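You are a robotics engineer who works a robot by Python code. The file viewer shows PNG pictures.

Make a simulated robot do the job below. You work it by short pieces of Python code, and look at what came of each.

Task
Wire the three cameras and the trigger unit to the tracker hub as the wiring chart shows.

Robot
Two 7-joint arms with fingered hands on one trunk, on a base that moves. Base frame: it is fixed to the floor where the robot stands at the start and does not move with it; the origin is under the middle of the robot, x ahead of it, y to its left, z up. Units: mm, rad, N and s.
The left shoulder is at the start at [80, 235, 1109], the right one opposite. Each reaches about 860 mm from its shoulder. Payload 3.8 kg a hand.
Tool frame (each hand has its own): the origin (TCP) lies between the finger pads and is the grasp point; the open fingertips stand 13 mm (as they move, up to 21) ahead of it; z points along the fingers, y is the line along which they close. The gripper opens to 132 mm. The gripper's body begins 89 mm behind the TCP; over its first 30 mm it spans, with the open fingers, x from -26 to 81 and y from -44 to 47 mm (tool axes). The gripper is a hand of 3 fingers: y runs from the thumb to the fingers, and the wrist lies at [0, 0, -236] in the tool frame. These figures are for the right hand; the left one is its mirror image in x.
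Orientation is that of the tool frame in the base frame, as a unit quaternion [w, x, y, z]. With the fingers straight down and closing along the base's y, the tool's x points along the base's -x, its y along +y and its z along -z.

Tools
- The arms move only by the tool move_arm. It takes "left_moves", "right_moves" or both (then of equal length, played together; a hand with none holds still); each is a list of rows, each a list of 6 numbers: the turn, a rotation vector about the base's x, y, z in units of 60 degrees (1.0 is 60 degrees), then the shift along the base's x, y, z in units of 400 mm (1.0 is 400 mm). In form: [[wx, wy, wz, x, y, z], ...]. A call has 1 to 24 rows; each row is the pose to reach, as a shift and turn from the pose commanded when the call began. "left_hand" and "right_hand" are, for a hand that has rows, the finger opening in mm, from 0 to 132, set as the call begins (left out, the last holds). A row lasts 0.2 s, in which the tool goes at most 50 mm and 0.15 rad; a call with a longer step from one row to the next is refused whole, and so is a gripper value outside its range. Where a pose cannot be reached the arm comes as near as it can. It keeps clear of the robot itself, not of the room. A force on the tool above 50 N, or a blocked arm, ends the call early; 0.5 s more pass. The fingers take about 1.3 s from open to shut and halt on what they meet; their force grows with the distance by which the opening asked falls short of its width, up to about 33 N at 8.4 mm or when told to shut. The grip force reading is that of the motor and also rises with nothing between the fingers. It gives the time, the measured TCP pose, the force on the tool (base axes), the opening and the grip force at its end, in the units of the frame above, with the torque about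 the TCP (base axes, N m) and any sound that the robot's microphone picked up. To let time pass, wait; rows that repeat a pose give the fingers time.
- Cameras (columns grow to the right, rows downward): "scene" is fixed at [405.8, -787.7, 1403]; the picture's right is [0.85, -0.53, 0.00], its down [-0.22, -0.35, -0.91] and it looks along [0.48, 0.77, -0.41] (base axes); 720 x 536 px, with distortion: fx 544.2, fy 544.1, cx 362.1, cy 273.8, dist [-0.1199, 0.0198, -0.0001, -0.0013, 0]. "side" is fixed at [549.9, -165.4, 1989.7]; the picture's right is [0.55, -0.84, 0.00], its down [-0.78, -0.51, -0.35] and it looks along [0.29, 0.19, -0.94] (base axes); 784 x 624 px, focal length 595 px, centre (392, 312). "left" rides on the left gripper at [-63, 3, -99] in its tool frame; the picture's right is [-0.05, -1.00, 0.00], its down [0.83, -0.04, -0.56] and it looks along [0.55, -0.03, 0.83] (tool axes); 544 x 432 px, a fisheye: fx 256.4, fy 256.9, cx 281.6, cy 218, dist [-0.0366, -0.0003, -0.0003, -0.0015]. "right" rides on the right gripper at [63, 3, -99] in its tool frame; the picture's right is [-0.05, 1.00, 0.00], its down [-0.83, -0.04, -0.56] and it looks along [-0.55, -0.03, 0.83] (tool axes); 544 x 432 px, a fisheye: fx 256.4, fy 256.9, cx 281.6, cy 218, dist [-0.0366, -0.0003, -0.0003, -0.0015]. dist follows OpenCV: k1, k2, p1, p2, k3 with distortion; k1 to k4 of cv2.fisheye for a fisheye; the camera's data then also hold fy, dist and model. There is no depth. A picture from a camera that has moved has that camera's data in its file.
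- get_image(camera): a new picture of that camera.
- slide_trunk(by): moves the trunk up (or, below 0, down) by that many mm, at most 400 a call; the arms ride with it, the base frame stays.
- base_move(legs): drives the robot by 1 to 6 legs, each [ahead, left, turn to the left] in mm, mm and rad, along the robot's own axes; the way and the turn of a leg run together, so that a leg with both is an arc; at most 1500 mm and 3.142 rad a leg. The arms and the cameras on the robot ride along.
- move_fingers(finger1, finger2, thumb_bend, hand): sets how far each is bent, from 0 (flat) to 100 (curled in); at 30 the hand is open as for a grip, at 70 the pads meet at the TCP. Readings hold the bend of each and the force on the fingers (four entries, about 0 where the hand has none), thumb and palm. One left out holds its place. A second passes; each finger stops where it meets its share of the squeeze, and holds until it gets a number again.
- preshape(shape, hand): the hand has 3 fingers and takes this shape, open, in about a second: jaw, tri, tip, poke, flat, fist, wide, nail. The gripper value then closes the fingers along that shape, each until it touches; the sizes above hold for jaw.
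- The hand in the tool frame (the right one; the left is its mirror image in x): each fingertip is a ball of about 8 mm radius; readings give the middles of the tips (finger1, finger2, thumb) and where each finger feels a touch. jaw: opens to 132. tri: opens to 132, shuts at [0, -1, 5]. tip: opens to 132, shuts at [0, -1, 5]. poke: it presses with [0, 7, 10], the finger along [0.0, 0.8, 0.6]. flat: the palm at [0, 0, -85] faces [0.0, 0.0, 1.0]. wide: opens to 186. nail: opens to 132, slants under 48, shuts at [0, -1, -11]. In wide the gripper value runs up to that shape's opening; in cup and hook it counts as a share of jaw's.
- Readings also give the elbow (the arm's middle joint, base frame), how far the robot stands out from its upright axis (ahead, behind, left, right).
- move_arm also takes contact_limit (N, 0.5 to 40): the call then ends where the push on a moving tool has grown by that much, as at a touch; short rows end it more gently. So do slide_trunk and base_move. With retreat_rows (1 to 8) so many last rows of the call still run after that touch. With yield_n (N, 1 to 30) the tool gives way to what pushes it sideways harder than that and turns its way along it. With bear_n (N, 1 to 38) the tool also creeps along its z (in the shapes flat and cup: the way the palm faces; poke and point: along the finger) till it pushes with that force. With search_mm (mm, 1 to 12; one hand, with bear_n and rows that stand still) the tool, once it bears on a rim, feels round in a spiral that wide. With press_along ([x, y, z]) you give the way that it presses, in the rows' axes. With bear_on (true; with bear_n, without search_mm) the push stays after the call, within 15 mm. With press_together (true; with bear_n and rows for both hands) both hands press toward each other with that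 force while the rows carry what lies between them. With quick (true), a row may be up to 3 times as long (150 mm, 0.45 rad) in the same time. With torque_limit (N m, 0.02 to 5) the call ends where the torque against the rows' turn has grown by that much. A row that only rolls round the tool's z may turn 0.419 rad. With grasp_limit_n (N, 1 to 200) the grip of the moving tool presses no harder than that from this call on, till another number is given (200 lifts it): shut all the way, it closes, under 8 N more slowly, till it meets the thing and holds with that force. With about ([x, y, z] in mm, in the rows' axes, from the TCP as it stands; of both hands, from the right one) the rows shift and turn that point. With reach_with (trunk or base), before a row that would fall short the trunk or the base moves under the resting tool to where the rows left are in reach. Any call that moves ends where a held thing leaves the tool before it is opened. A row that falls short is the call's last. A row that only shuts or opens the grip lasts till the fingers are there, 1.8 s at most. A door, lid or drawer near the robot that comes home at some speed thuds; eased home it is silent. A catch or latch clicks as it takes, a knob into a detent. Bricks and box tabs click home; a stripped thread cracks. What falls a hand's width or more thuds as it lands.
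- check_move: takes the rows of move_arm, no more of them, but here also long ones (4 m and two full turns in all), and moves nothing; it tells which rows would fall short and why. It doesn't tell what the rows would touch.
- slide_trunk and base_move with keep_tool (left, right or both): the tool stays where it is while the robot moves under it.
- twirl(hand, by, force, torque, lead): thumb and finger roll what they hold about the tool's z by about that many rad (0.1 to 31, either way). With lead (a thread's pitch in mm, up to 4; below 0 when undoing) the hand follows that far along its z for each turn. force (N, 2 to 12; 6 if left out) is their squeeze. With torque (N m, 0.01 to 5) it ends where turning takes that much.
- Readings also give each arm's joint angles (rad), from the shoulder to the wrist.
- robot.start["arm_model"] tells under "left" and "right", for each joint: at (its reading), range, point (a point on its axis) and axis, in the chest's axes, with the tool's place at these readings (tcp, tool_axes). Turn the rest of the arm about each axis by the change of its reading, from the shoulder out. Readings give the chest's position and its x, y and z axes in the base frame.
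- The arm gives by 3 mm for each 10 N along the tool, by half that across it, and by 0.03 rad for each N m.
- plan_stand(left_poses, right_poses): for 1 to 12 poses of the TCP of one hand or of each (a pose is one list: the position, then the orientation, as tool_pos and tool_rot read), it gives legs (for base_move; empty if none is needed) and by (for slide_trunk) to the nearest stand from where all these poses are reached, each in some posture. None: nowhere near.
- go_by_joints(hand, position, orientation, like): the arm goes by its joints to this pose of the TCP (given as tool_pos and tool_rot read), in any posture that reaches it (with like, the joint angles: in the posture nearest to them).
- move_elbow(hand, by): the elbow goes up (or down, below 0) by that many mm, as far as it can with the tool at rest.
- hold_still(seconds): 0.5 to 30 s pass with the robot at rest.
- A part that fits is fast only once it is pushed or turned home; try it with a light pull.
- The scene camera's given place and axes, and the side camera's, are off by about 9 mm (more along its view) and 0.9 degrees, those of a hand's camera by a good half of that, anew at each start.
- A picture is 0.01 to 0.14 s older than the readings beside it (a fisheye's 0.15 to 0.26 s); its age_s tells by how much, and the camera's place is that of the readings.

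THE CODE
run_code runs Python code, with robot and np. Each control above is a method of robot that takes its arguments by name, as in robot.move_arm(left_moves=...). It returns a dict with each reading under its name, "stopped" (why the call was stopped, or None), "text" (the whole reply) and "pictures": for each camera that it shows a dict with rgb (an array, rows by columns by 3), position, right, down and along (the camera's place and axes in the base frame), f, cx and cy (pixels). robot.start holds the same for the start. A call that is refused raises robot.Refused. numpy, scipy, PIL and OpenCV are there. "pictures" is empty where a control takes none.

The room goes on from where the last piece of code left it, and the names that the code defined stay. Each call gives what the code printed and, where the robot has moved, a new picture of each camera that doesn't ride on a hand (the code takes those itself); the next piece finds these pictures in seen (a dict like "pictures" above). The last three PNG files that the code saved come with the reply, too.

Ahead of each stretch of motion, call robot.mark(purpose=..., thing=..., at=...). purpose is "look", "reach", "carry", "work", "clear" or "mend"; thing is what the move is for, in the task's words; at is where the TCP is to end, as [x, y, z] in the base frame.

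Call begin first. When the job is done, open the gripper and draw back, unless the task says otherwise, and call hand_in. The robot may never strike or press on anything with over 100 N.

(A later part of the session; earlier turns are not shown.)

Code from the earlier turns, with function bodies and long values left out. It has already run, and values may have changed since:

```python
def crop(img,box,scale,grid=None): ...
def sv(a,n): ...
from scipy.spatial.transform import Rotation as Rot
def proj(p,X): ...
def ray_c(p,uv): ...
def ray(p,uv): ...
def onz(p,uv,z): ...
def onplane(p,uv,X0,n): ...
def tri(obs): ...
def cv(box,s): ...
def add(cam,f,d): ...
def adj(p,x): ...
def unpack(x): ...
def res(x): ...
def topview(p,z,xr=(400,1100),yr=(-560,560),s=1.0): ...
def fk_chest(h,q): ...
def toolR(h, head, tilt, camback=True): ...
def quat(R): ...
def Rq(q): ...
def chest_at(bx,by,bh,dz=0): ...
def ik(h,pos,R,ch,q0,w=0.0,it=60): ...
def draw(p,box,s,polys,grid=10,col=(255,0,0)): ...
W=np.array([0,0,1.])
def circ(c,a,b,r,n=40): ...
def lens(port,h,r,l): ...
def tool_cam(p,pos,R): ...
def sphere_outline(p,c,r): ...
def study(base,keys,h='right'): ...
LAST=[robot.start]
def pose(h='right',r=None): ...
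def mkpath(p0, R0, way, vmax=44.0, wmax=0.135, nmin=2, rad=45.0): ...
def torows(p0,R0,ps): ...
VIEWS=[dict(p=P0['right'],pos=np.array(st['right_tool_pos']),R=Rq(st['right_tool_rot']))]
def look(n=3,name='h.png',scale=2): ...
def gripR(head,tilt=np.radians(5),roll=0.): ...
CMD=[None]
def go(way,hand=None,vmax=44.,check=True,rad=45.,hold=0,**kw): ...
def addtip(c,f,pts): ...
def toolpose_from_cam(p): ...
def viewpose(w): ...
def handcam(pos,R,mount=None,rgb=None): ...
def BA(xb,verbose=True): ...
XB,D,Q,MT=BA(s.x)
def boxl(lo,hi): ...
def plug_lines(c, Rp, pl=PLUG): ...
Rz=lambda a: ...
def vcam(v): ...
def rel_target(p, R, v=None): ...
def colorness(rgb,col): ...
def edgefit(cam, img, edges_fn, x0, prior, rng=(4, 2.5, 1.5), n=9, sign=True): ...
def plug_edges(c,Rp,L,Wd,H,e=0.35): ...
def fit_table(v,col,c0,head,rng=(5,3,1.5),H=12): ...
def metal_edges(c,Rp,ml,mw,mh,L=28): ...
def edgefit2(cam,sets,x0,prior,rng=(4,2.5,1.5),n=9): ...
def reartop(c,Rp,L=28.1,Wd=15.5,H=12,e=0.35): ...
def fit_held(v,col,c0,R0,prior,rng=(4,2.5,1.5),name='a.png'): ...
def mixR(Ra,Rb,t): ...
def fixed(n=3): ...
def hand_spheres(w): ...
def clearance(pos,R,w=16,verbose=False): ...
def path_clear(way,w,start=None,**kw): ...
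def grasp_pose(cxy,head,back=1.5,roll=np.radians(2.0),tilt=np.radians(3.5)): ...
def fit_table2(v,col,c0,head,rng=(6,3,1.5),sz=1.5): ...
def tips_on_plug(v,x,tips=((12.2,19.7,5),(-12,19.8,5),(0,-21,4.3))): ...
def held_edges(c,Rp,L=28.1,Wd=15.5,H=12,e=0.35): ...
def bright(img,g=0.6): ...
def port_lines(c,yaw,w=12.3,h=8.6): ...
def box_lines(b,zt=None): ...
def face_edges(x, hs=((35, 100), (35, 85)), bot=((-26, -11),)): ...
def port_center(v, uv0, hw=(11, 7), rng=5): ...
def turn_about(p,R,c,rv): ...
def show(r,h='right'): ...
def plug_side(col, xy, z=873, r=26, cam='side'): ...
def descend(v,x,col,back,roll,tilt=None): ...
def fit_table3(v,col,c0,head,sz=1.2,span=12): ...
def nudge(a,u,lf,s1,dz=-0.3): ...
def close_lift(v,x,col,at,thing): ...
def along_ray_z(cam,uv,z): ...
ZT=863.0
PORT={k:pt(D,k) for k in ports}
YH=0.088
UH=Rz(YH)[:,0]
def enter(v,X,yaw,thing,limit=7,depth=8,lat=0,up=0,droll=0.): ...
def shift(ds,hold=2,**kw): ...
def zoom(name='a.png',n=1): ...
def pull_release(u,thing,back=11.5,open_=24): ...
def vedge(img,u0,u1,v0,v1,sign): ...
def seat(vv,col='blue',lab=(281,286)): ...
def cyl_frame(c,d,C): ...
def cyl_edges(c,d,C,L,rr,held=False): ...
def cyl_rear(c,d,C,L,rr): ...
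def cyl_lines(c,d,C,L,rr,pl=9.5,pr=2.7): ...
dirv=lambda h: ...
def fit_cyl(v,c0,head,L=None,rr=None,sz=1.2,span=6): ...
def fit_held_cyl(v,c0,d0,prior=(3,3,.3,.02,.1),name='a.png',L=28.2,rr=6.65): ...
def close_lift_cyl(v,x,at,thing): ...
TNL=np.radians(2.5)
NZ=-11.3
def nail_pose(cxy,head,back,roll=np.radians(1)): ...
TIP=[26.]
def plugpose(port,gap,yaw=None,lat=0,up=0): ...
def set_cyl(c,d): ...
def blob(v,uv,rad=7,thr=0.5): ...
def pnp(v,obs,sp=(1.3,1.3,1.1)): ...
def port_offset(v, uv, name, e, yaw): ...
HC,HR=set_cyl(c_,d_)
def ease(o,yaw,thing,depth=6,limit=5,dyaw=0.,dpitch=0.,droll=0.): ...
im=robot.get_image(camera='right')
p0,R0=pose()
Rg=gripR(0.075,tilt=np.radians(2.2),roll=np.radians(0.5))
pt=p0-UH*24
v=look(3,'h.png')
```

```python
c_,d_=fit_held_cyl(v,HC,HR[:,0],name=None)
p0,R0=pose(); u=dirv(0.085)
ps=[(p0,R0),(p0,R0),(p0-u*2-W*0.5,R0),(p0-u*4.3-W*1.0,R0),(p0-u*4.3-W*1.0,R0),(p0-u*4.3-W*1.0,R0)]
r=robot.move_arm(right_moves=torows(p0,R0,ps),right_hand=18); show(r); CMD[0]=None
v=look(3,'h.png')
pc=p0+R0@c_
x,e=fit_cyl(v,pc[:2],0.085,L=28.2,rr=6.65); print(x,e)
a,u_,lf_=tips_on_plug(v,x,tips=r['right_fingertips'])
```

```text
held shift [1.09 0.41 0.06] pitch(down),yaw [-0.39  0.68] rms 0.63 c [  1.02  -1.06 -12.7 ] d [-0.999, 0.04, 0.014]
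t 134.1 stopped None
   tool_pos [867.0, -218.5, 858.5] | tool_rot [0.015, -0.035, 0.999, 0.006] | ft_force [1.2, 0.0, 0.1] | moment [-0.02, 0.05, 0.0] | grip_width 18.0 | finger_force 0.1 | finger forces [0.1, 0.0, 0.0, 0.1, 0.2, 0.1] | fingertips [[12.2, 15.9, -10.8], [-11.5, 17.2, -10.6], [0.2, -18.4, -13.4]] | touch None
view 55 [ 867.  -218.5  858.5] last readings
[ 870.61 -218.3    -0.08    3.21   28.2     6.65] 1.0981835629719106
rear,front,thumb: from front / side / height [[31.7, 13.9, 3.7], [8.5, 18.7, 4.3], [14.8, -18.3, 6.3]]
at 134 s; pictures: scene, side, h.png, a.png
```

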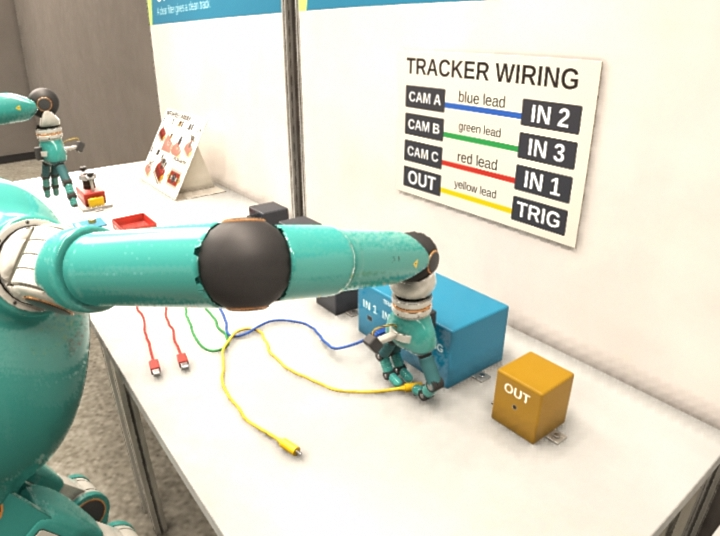

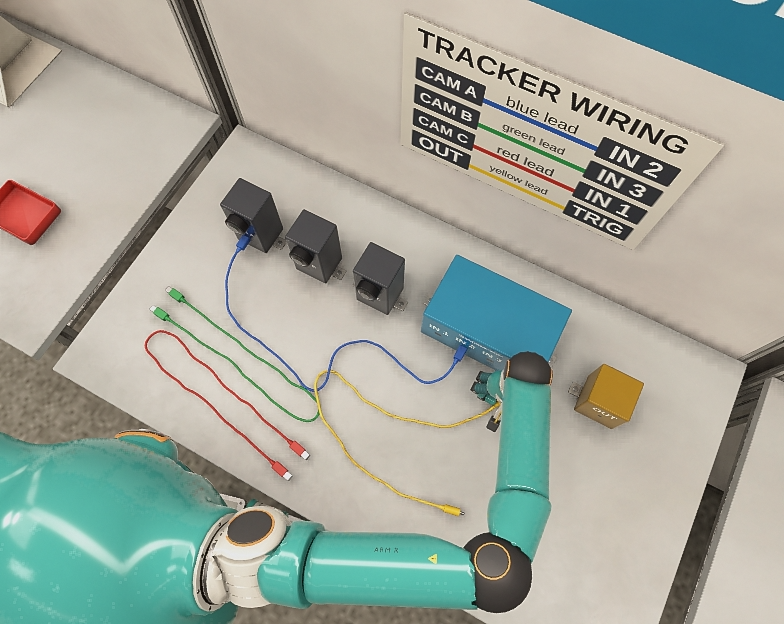

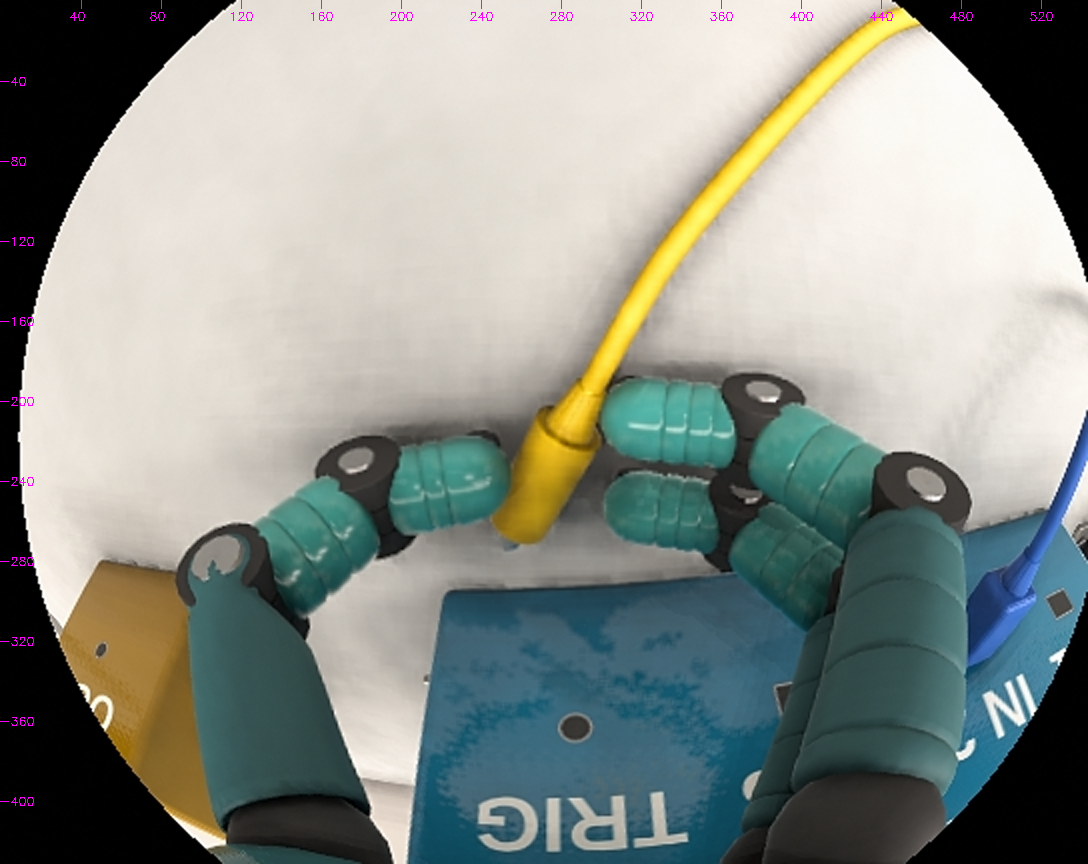

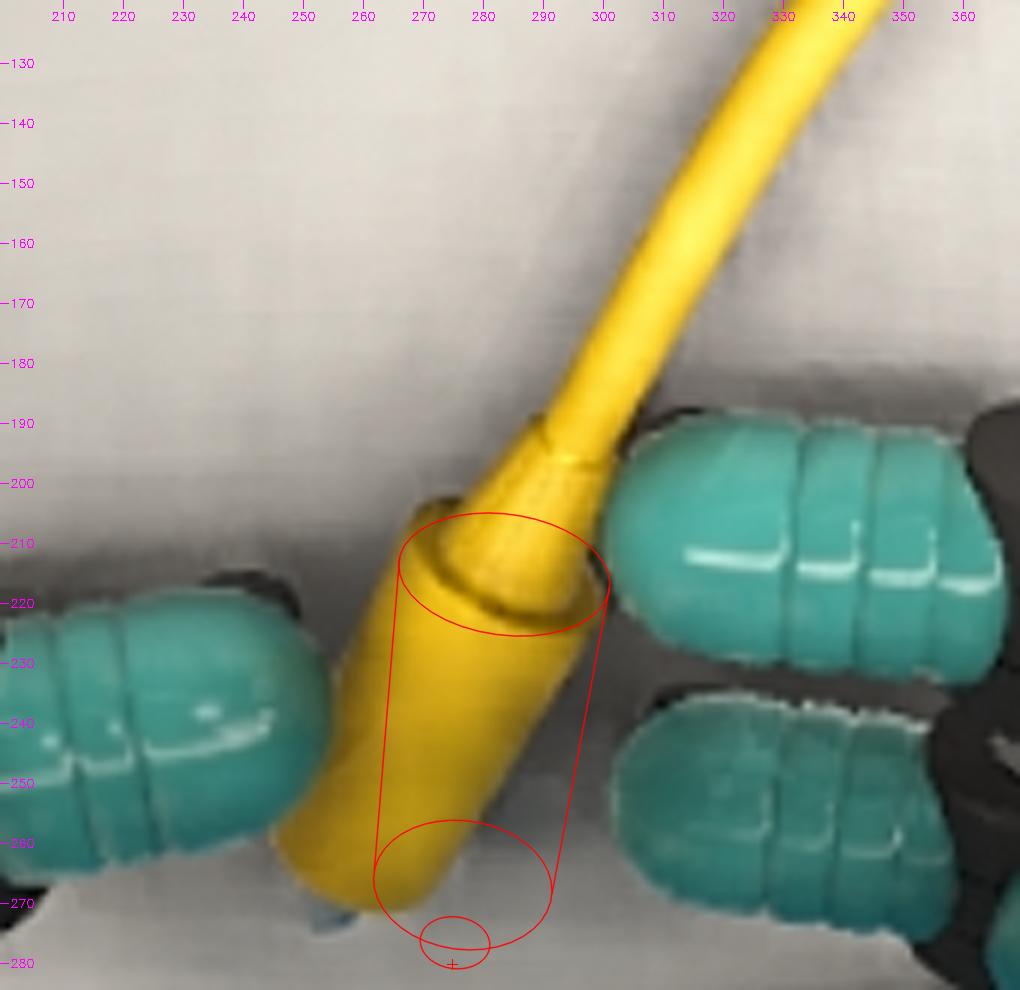

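```python
x,e=fit_cyl(v,np.array([869,-221.]),-0.33,L=28.2,rr=6.65,span=3); print(x,e)
a,u_,lf_=tips_on_plug(v,x,tips=r['right_fingertips'])
pos,R=viewpose(v); cw=np.r_[x[:2],ZT+x[5]+x[3]]
print('centre in tool',R.T@(cw-pos),'dir',R.T@dirv(x[2]))
print('rear rim in tool',R.T@(cw-dirv(x[2])*14.1-pos))
```

```text
[ 871.94 -222.08   -0.39   -0.83   28.2     6.65] 0.4456827030061432
rear,front,thumb: from front / side / height [[37.7, 10.9, 7.7], [17.0, 22.5, 8.3], [11.9, -14.7, 10.4]]
centre in tool [-4.24 -4.36 -9.39] dir [-0.9  -0.44  0.02]
rear rim in tool [ 8.41  1.85 -9.73]
at 134 s; pictures: a.png
```

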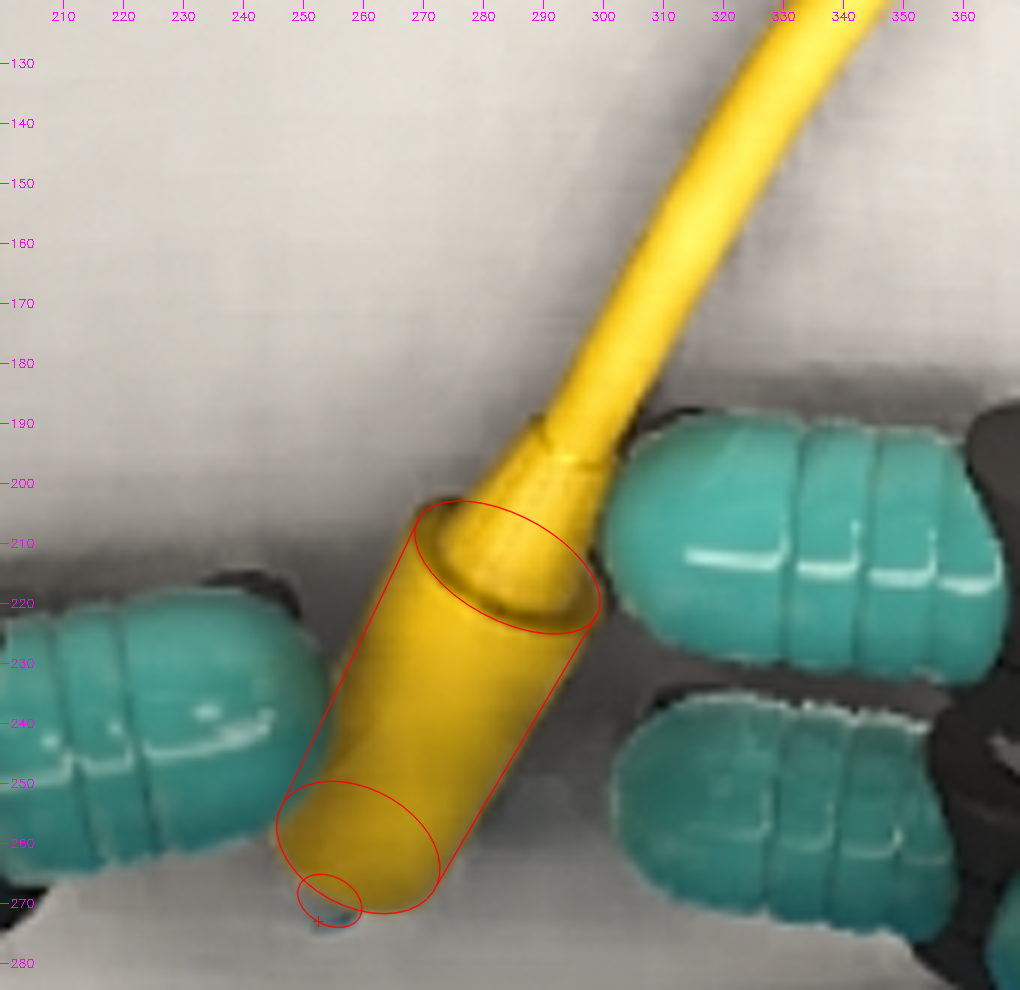

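```python
cam=dict(MT)
for nm,px,xx in [('pip f1',(462,241),21),('dip f1',(381,196),20),('thumb dip',(177,230),9),('thumb pip',(110,276),10)]:
    print(nm,onplane(cam,px,np.array([xx,0,0.]),np.array([1.,0,0])))
```

```text
pip f1 [ 21.    55.15 -47.33]
dip f1 [ 20.    37.01 -18.29]
thumb dip [  9.  -40.  -19.4]
thumb pip [ 10.   -57.87 -46.99]
at 134 s; pictures: none, as the robot has not moved
```

```python
pos,R=viewpose(v); cw=np.r_[x[:2],ZT+x[5]+x[3]]
Rn=Rz(np.radians(-21))@R
pn=cw-Rn@np.array([-3.3,-1.0,-9.4]); pn[2]=pos[2]-0.3
print(pn, clearance(pn,Rn,18))
robot.mark(purpose='mend',thing='yellow lead plug for TRIG',at=pn.round(1).tolist())
r=go([rel_target(pn,Rn,v)],vmax=30,hold=3,contact_limit=6)
v=look(3,'h.png')
x,e=fit_cyl(v,x[:2],x[2],L=28.2,rr=6.65,span=3); print(x,e)
pos,R=viewpose(v); cw=np.r_[x[:2],ZT+x[5]+x[3]]
print('centre in tool',R.T@(cw-pos),'dir',R.T@dirv(x[2]))
```

```text
[ 869.38 -220.16  859.04] [('H', (np.float64(3.7), [-39.0, 12.0, -113.0])), ('O', (np.float64(88.0), [-20.0, -38.0, -96.0]))]
t 135.9 stopped None
   tool_pos [868.7, -219.9, 858.2] | tool_rot [0.017, 0.148, 0.989, 0.003] | ft_force [0.0, -0.1, 0.2] | moment [-0.03, 0.0, 0.02] | grip_width 17.7 | finger_force 0.0 | finger forces [0.0, 0.1, 0.0, 0.0, 0.0, 0.0] | fingertips [[12.2, 17.2, -10.9], [-11.5, 17.2, -10.6], [0.4, -17.4, -12.2]] | touch None
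view 56 [ 868.7 -219.9  858.2] last readings
[ 871.09 -222.85   -0.5    -0.51   28.2     6.65] 0.3160926503545352
centre in tool [ -2.92  -2.57 -11.12] dir [-0.98 -0.2   0.03]
at 136 s; pictures: scene, side, h.png, a.png
```

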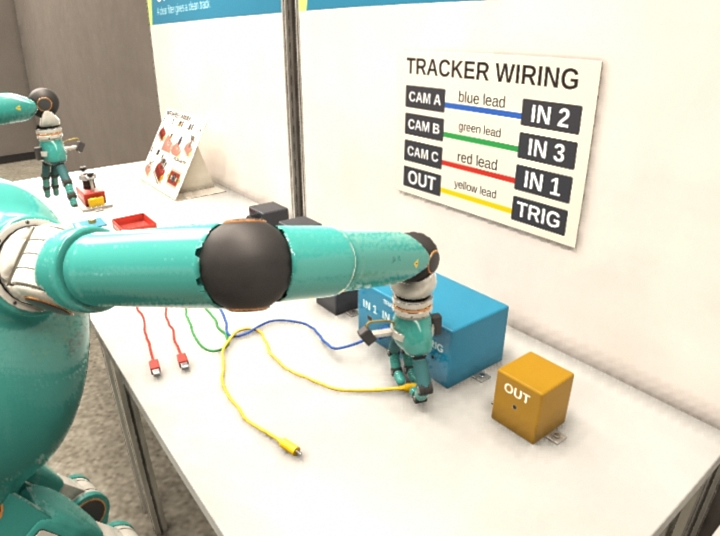

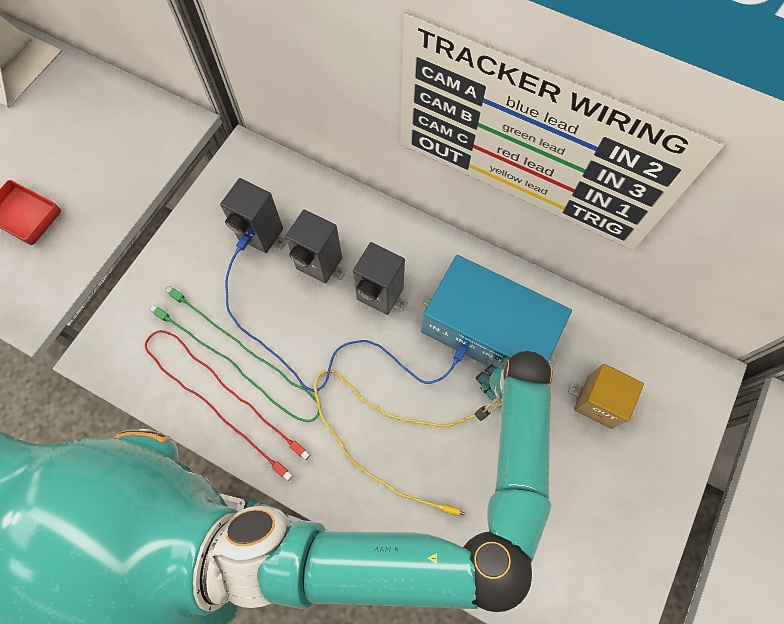

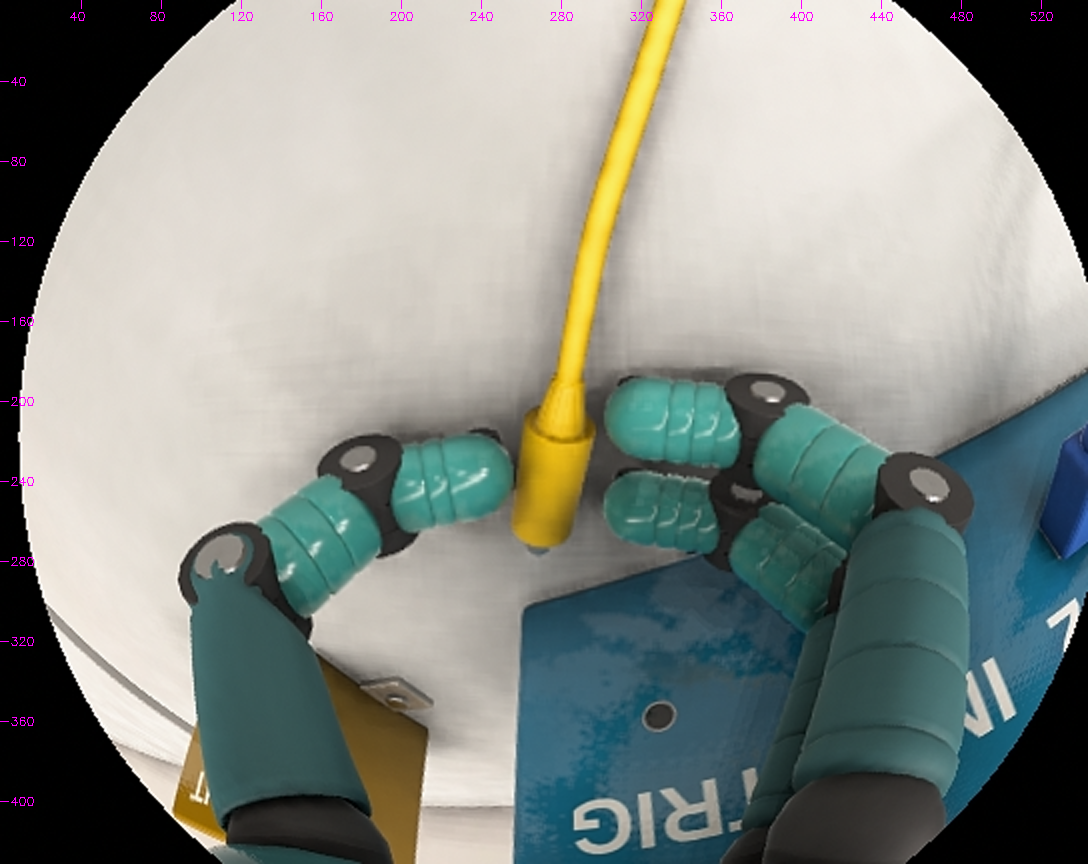

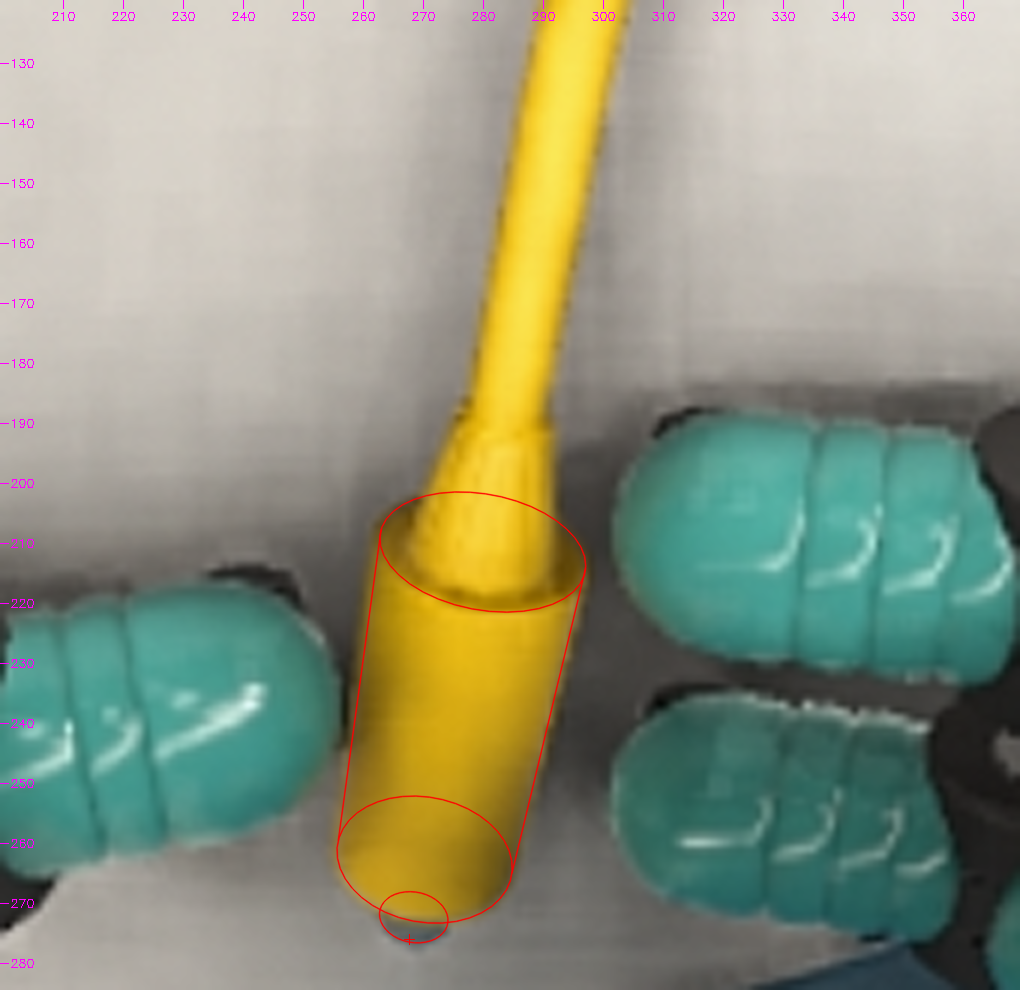

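```python
p0,R0=pose()
robot.mark(purpose='mend',thing='yellow lead plug for TRIG',at=(p0+W*10).round(1).tolist())
r=robot.move_arm(right_moves=[[0]*6]*3,bear_n=3); show(r)
r=robot.move_arm(right_moves=[[0]*6]*3,right_hand=0,grasp_limit_n=7,bear_n=3); show(r); CMD[0]=None
v=look(3,'h.png')
c_,d_=fit_held_cyl(v,np.array([-3,-1.2,-12.5]),np.array([-1,-0.03,0.02]))
```

```text
t 136.9 stopped None
   tool_pos [868.2, -220.7, 856.9] | tool_rot [0.017, 0.148, 0.989, 0.003] | ft_force [-1.4, -0.6, 3.1] | moment [0.0, 0.04, 0.01] | grip_width 18.0 | finger_force 0.2 | finger forces [1.8, 0.3, 0.0, 0.0, 1.9, 0.0] | fingertips [[12.2, 17.2, -10.9], [-11.2, 16.8, -10.5], [0.4, -17.4, -12.2]] | touch [[15.1, 13.3, -2.7], [-7.0, 12.0, -3.2], [1.3, -17.0, -3.1]]
t 138.0 stopped None
   tool_pos [868.2, -220.4, 856.9] | tool_rot [0.017, 0.148, 0.989, 0.003] | ft_force [0.4, -0.1, 2.3] | moment [0.03, 0.04, -0.04] | grip_width 10.1 | finger_force 7.2 | finger forces [4.4, 2.0, 0.0, 0.0, 5.3, 0.1] | fingertips [[12.0, 13.4, -10.7], [-12.0, 10.8, -10.0], [0.3, -13.8, -12.0]] | touch [[10.6, 8.4, -8.5], [-10.4, 5.1, -11.3], [-0.6, -8.0, -10.5]]
view 57 [ 868.2 -220.4  856.9] last readings
held shift [ 1.25 -0.37 -2.19] pitch(down),yaw [ 2.32 -7.92] rms 0.36 c [ -1.75  -1.57 -14.69] d [-0.984, -0.166, 0.06]
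at 138 s; pictures: scene, side, h.png, a.png
```

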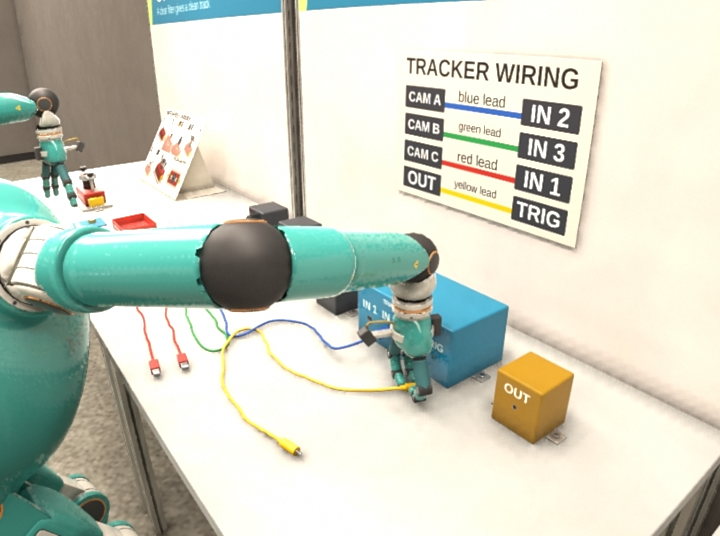

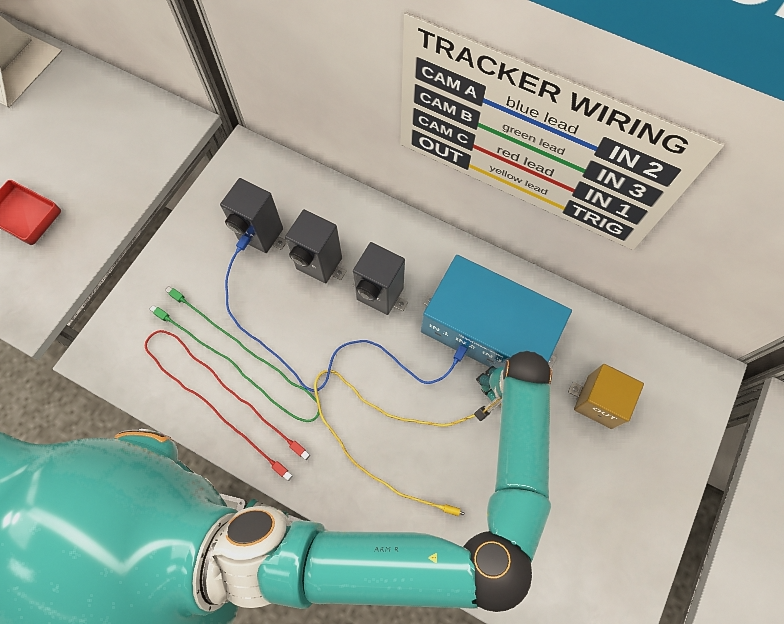

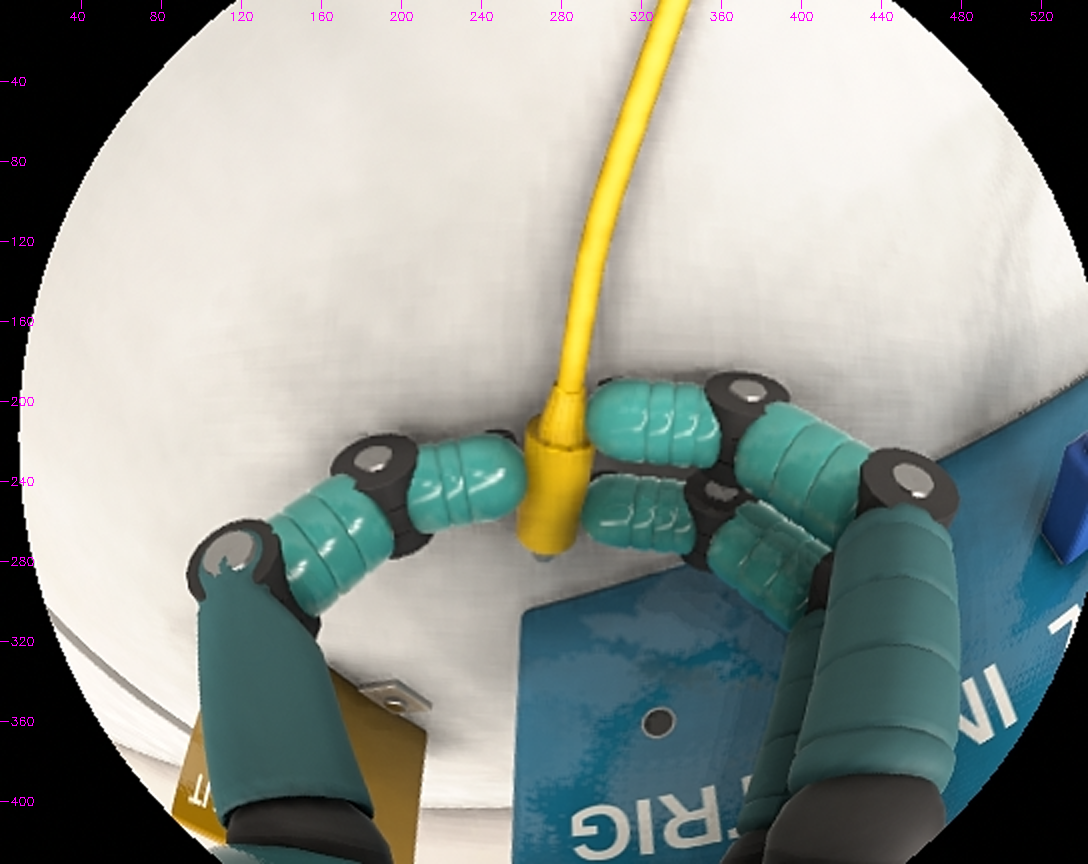

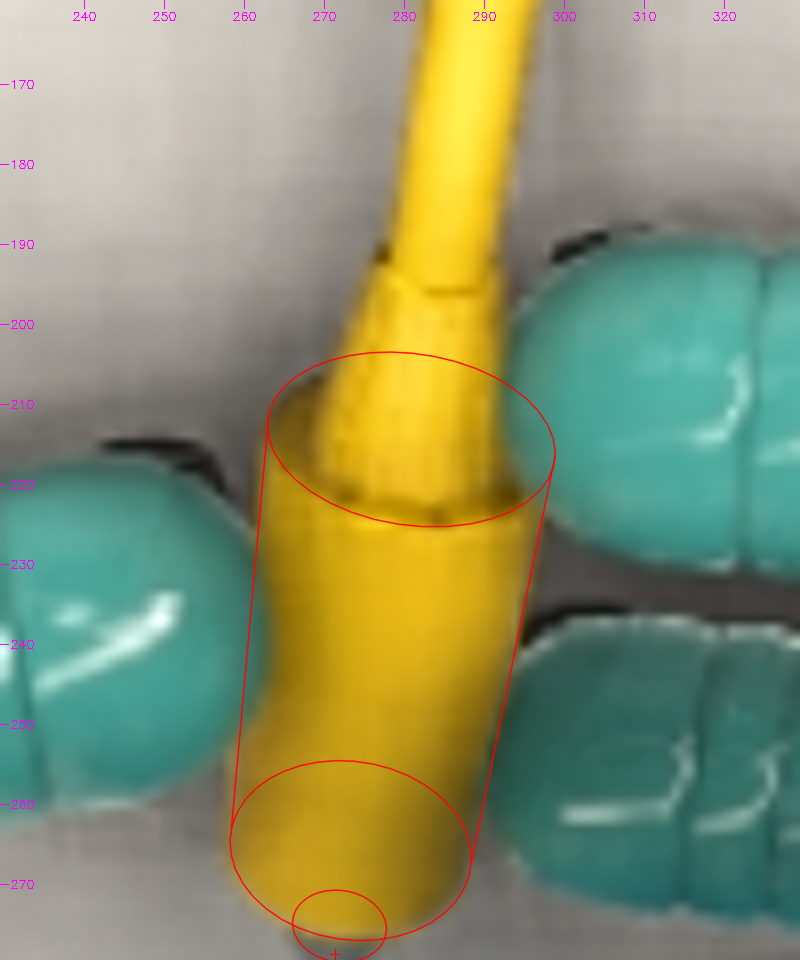

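```python
p0,R0=pose()
r=robot.move_arm(right_moves=torows(p0,R0,[(p0+W*1,R0),(p0+W*2.5,R0),(p0+W*4,R0),(p0+W*5,R0),(p0+W*5,R0),(p0+W*5,R0)]),right_hand=0,grasp_limit_n=26); show(r); CMD[0]=None
v=look(3,'h.png')
c_,d_=fit_held_cyl(v,np.array([-3,-1.2,-12.7]),np.array([-1,-0.12,0.02]),prior=(3,3,.7,.03,.1))
```

```text
t 139.4 stopped None
   tool_pos [867.4, -219.3, 862.3] | tool_rot [0.017, 0.148, 0.989, 0.003] | ft_force [0.0, 0.5, 0.1] | moment [0.02, 0.02, -0.03] | grip_width 7.5 | finger_force 25.8 | finger forces [11.3, 11.4, 0.0, 0.0, 22.2, 0.1] | fingertips [[11.9, 12.1, -10.5], [-12.2, 10.0, -12.6], [0.6, -13.1, -13.1]] | touch [[8.3, 7.7, -10.8], [-10.8, 5.2, -11.3], [-0.8, -6.2, -11.3]]
view 58 [ 867.4 -219.3  862.3] last readings
held shift [-0.65  0.11 -0.68] pitch(down),yaw [ 0.86 -2.83] rms 0.59 c [ -3.65  -1.09 -13.38] d [-0.985, -0.167, 0.034]
at 139 s; pictures: scene, side, h.png, a.png
```

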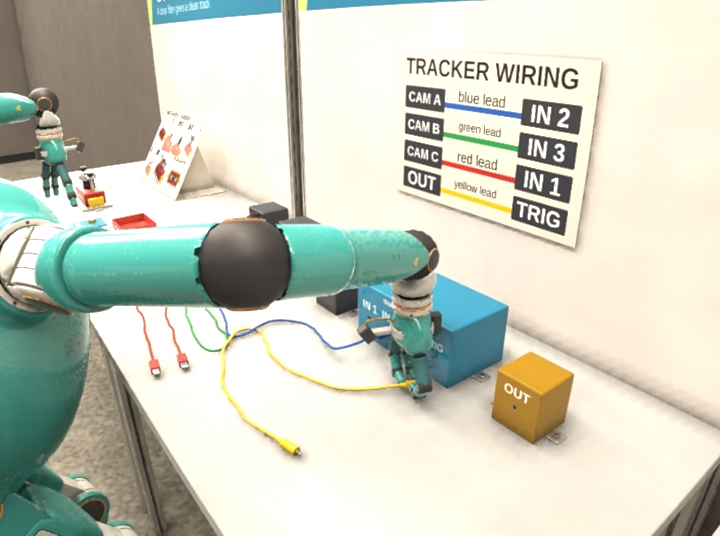

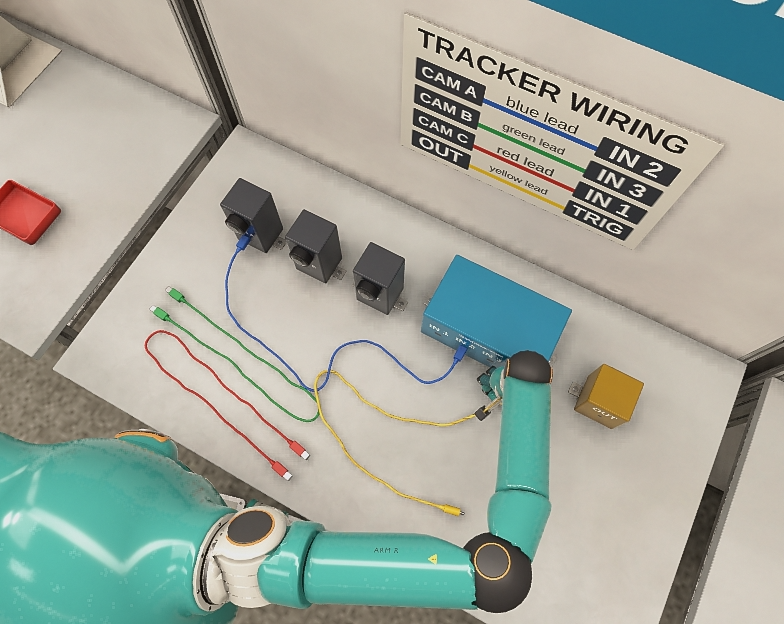

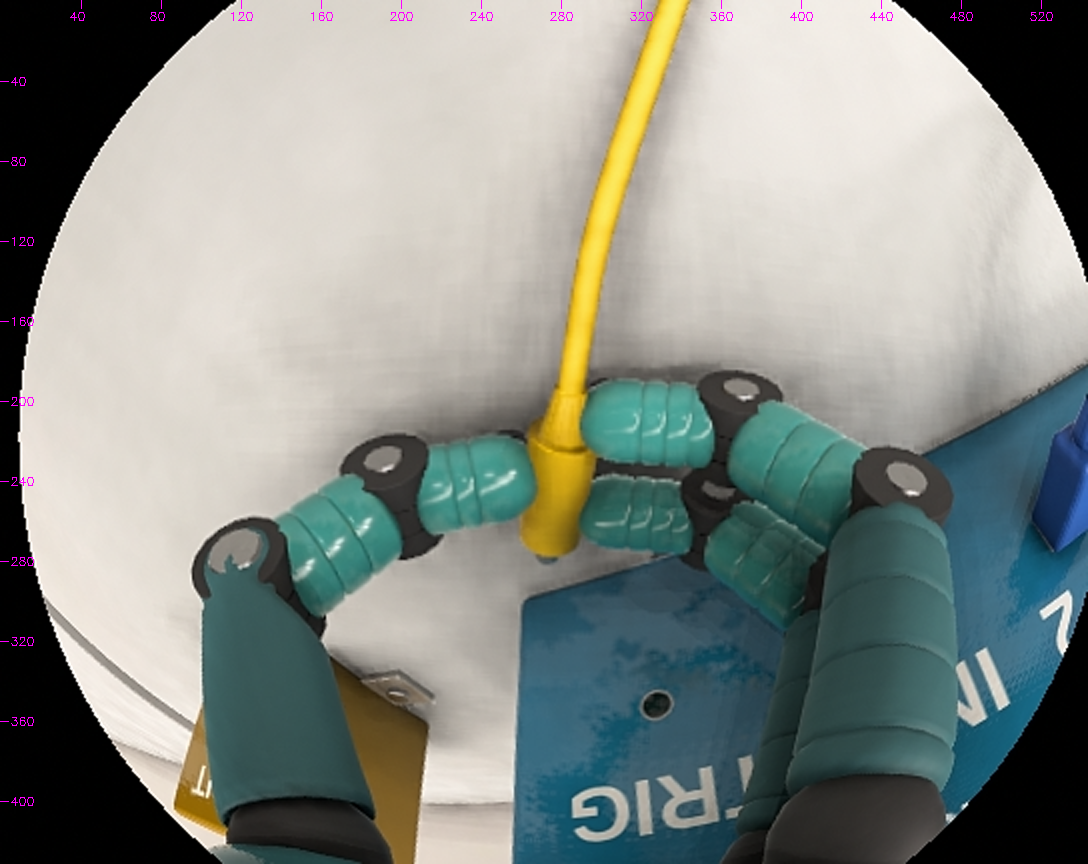

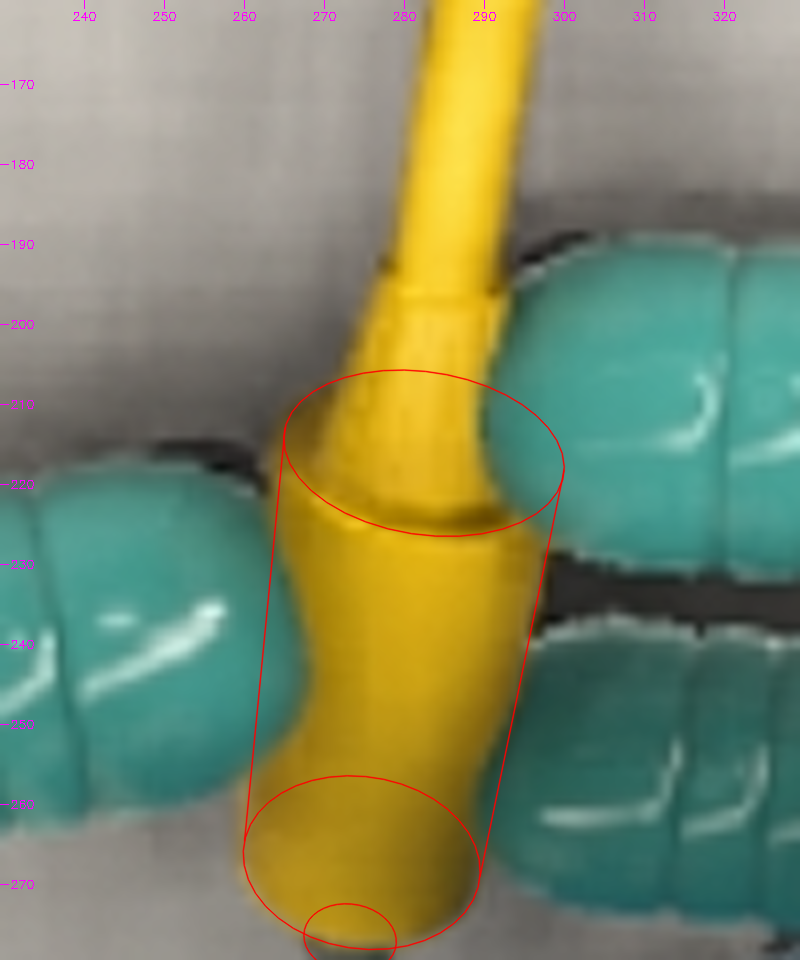

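```python
w=VIEWS[53]; pos,R=viewpose(w)
print('pin tip when it was in the mouth',pos+R@(np.array([1.02,-1.06,-12.7])+23.3*np.array([-0.999,0.04,0.014])),PORT['TRIG'])
HC,HR=set_cyl(np.array([-3.65,-1.4,-13.0]),np.array([-0.989,-0.145,0.03]))
pg,Rg=plugpose(PORT['TRIG'],4.5,YH); print(pg,Rot.from_matrix(Rg).as_quat())
p0,R0=pose()
robot.mark(purpose='carry',thing='yellow lead plug to TRIG',at=pg.round(1).tolist())
r=go([(np.r_[(p0*.6+pg*.4)[:2]-UH[:2]*4,pg[2]-3],mixR(R0,Rg,.75)),(pg,Rg)],vmax=22,rad=15,hold=3)
v=look(3,'h.png'); sv(crop(bright(v['p']['rgb']),(240,200,330,310),9,10),'a.png')
```

```text
pin tip when it was in the mouth [ 916.68 -213.01  906.74] [ 914.8  -214.14  906.04]
[ 883.62 -216.03  892.93] [-0.12  0.99 -0.    0.01]
t 141.3 stopped None
   tool_pos [885.1, -216.9, 891.5] | tool_rot [0.016, -0.114, 0.993, -0.001] | ft_force [0.4, 0.1, -0.8] | moment [-0.06, 0.03, -0.03] | grip_width 7.5 | finger_force 25.5 | finger forces [11.6, 11.5, 0.0, 0.0, 22.1, 0.0] | fingertips [[11.9, 12.1, -10.5], [-12.2, 10.0, -12.6], [0.6, -13.1, -13.1]] | touch [[9.5, 7.8, -10.7], [-11.0, 5.5, -11.3], [-1.0, -7.5, -12.0]]
view 59 [ 885.1 -216.9  891.5] last readings
at 141 s; pictures: scene, side, h.png, a.png
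```

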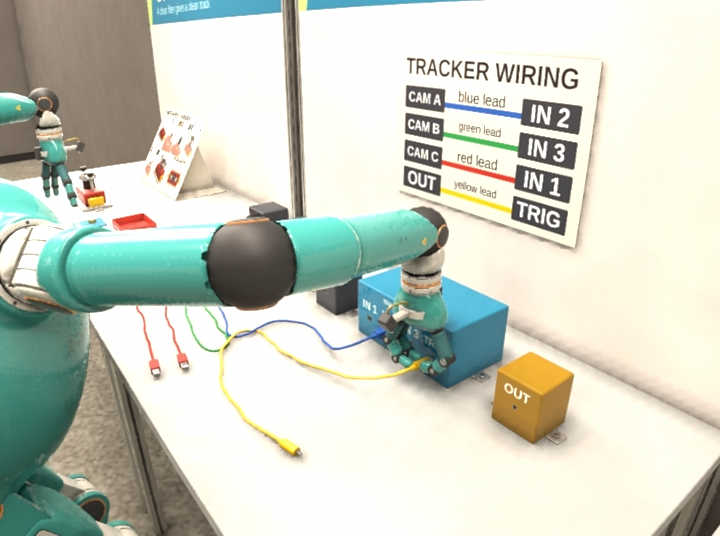

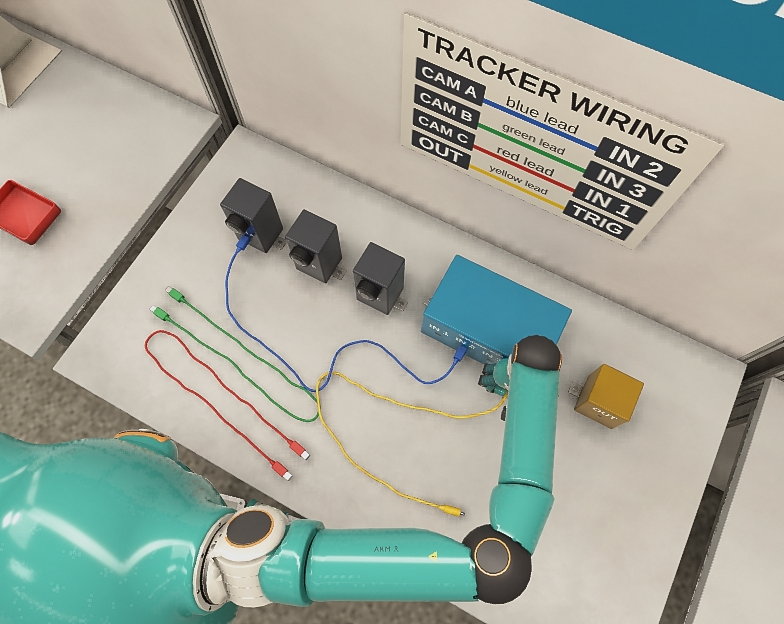

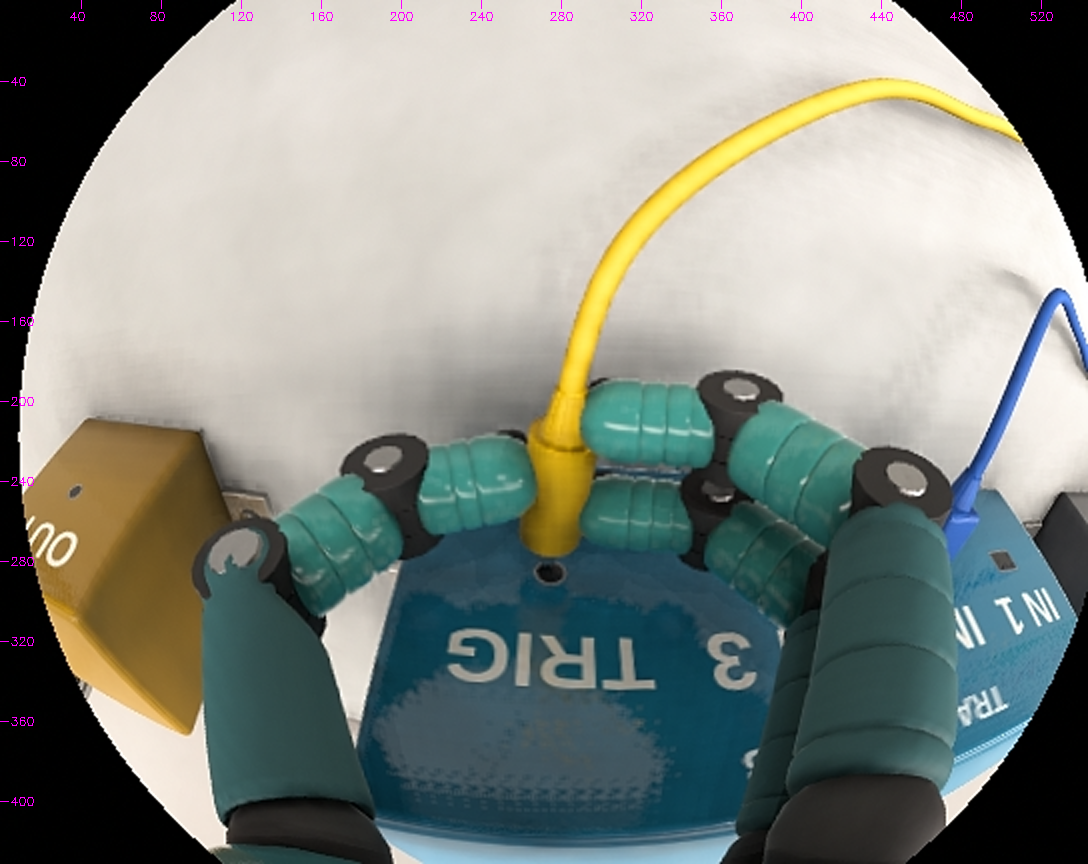

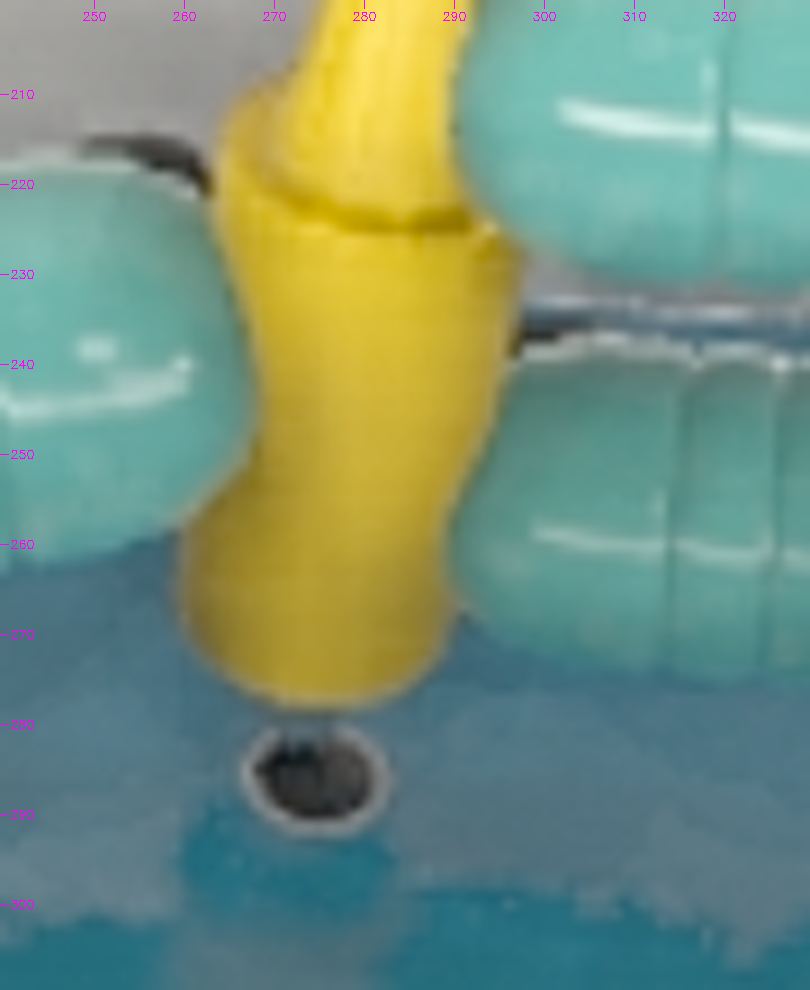

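```python
uv=np.array([274.7,285.7])
o=port_offset(v,uv,'TRIG',np.zeros(6),YH)
cam=dict(MT)
print('axis in picture',proj(cam,[HC+HR[:,0]*(23.3+g) for g in (-9.2,0,3,4.5,6)]).round(1))
# check of the old grip: where the axis met the face
c0=np.array([1.02,-1.06,-12.7]); d0=np.array([-0.999,0.04,0.014])
print('old',proj(cam,[c0+d0*(14.1+g) for g in (0,5,6,7,8,9.2)]).round(1))
for k in (53,59,58,56,54):
    pos,R=viewpose(VIEWS[k]); print(k,proj(handcam(pos,R),PORT['TRIG']).round(1),pos.round(1),VIEWS[k]['pos'])
```

```text
port from tip (ahead,left,up) [3.08 1.   1.13] plug yaw,pitch,roll [-0.2 -0.1 -0. ]
axis in picture [[274.7 266.4]
 [273.2 279.7]
 [272.7 283.7]
 [272.5 285.6]
 [272.2 287.5]]
old [[280.8 258.8]
 [281.8 266.8]
 [282.  268.3]
 [282.2 269.8]
 [282.4 271.3]
 [282.6 273.1]]
53 [[280.2 269.2]] [ 894.7 -214.2  893.9] [ 893.7 -214.7  893.6]
59 [[274.3 285.2]] [ 885.3 -216.6  891.9] [ 885.1 -216.9  891.5]
58 [[327.8 349.4]] [ 868.5 -219.8  862.3] [ 867.4 -219.3  862.3]
56 [[327.8 357.2]] [ 869.4 -219.5  858. ] [ 868.7 -219.9  858.2]
54 [[286.  357.7]] [ 871.6 -217.1  859.7] [ 870.3 -217.1  859.9]
at 141 s; pictures: none, as the robot has not moved
```

```python
r,w=ease(np.array([3.1,1.1,1.0]),YH,'yellow lead plug into TRIG',depth=6.5,limit=6)
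```

```text
t 143.5 stopped stopped in row 8 (right hand): the force on the tool changed by as much as was asked; the commanded pose now lies on the row's line, as far along as the tool got
   tool_pos [889.5, -214.6, 894.9] | tool_rot [0.016, -0.118, 0.993, -0.001] | ft_force [-1.4, -0.5, 1.1] | moment [0.0, -0.04, 0.01] | grip_width 7.4 | finger_force 25.5 | finger forces [12.0, 12.0, 0.1, 0.0, 22.6, 0.0] | fingertips [[11.9, 12.1, -10.5], [-12.2, 10.0, -12.6], [-0.2, -11.4, -12.5]] | touch [[9.8, 6.9, -10.8], [-10.4, 4.7, -10.9], [-0.5, -6.4, -11.6]]
   stopped in row 8 (right hand): the force on the tool changed by as much as was asked; the commanded pose now lies on the row's line, as far along as the tool got
view 60 [ 889.5 -214.6  894.9] last readings
advanced (readings) [4.6 1.9 3.4]
at 144 s; pictures: scene, side, a.png
```

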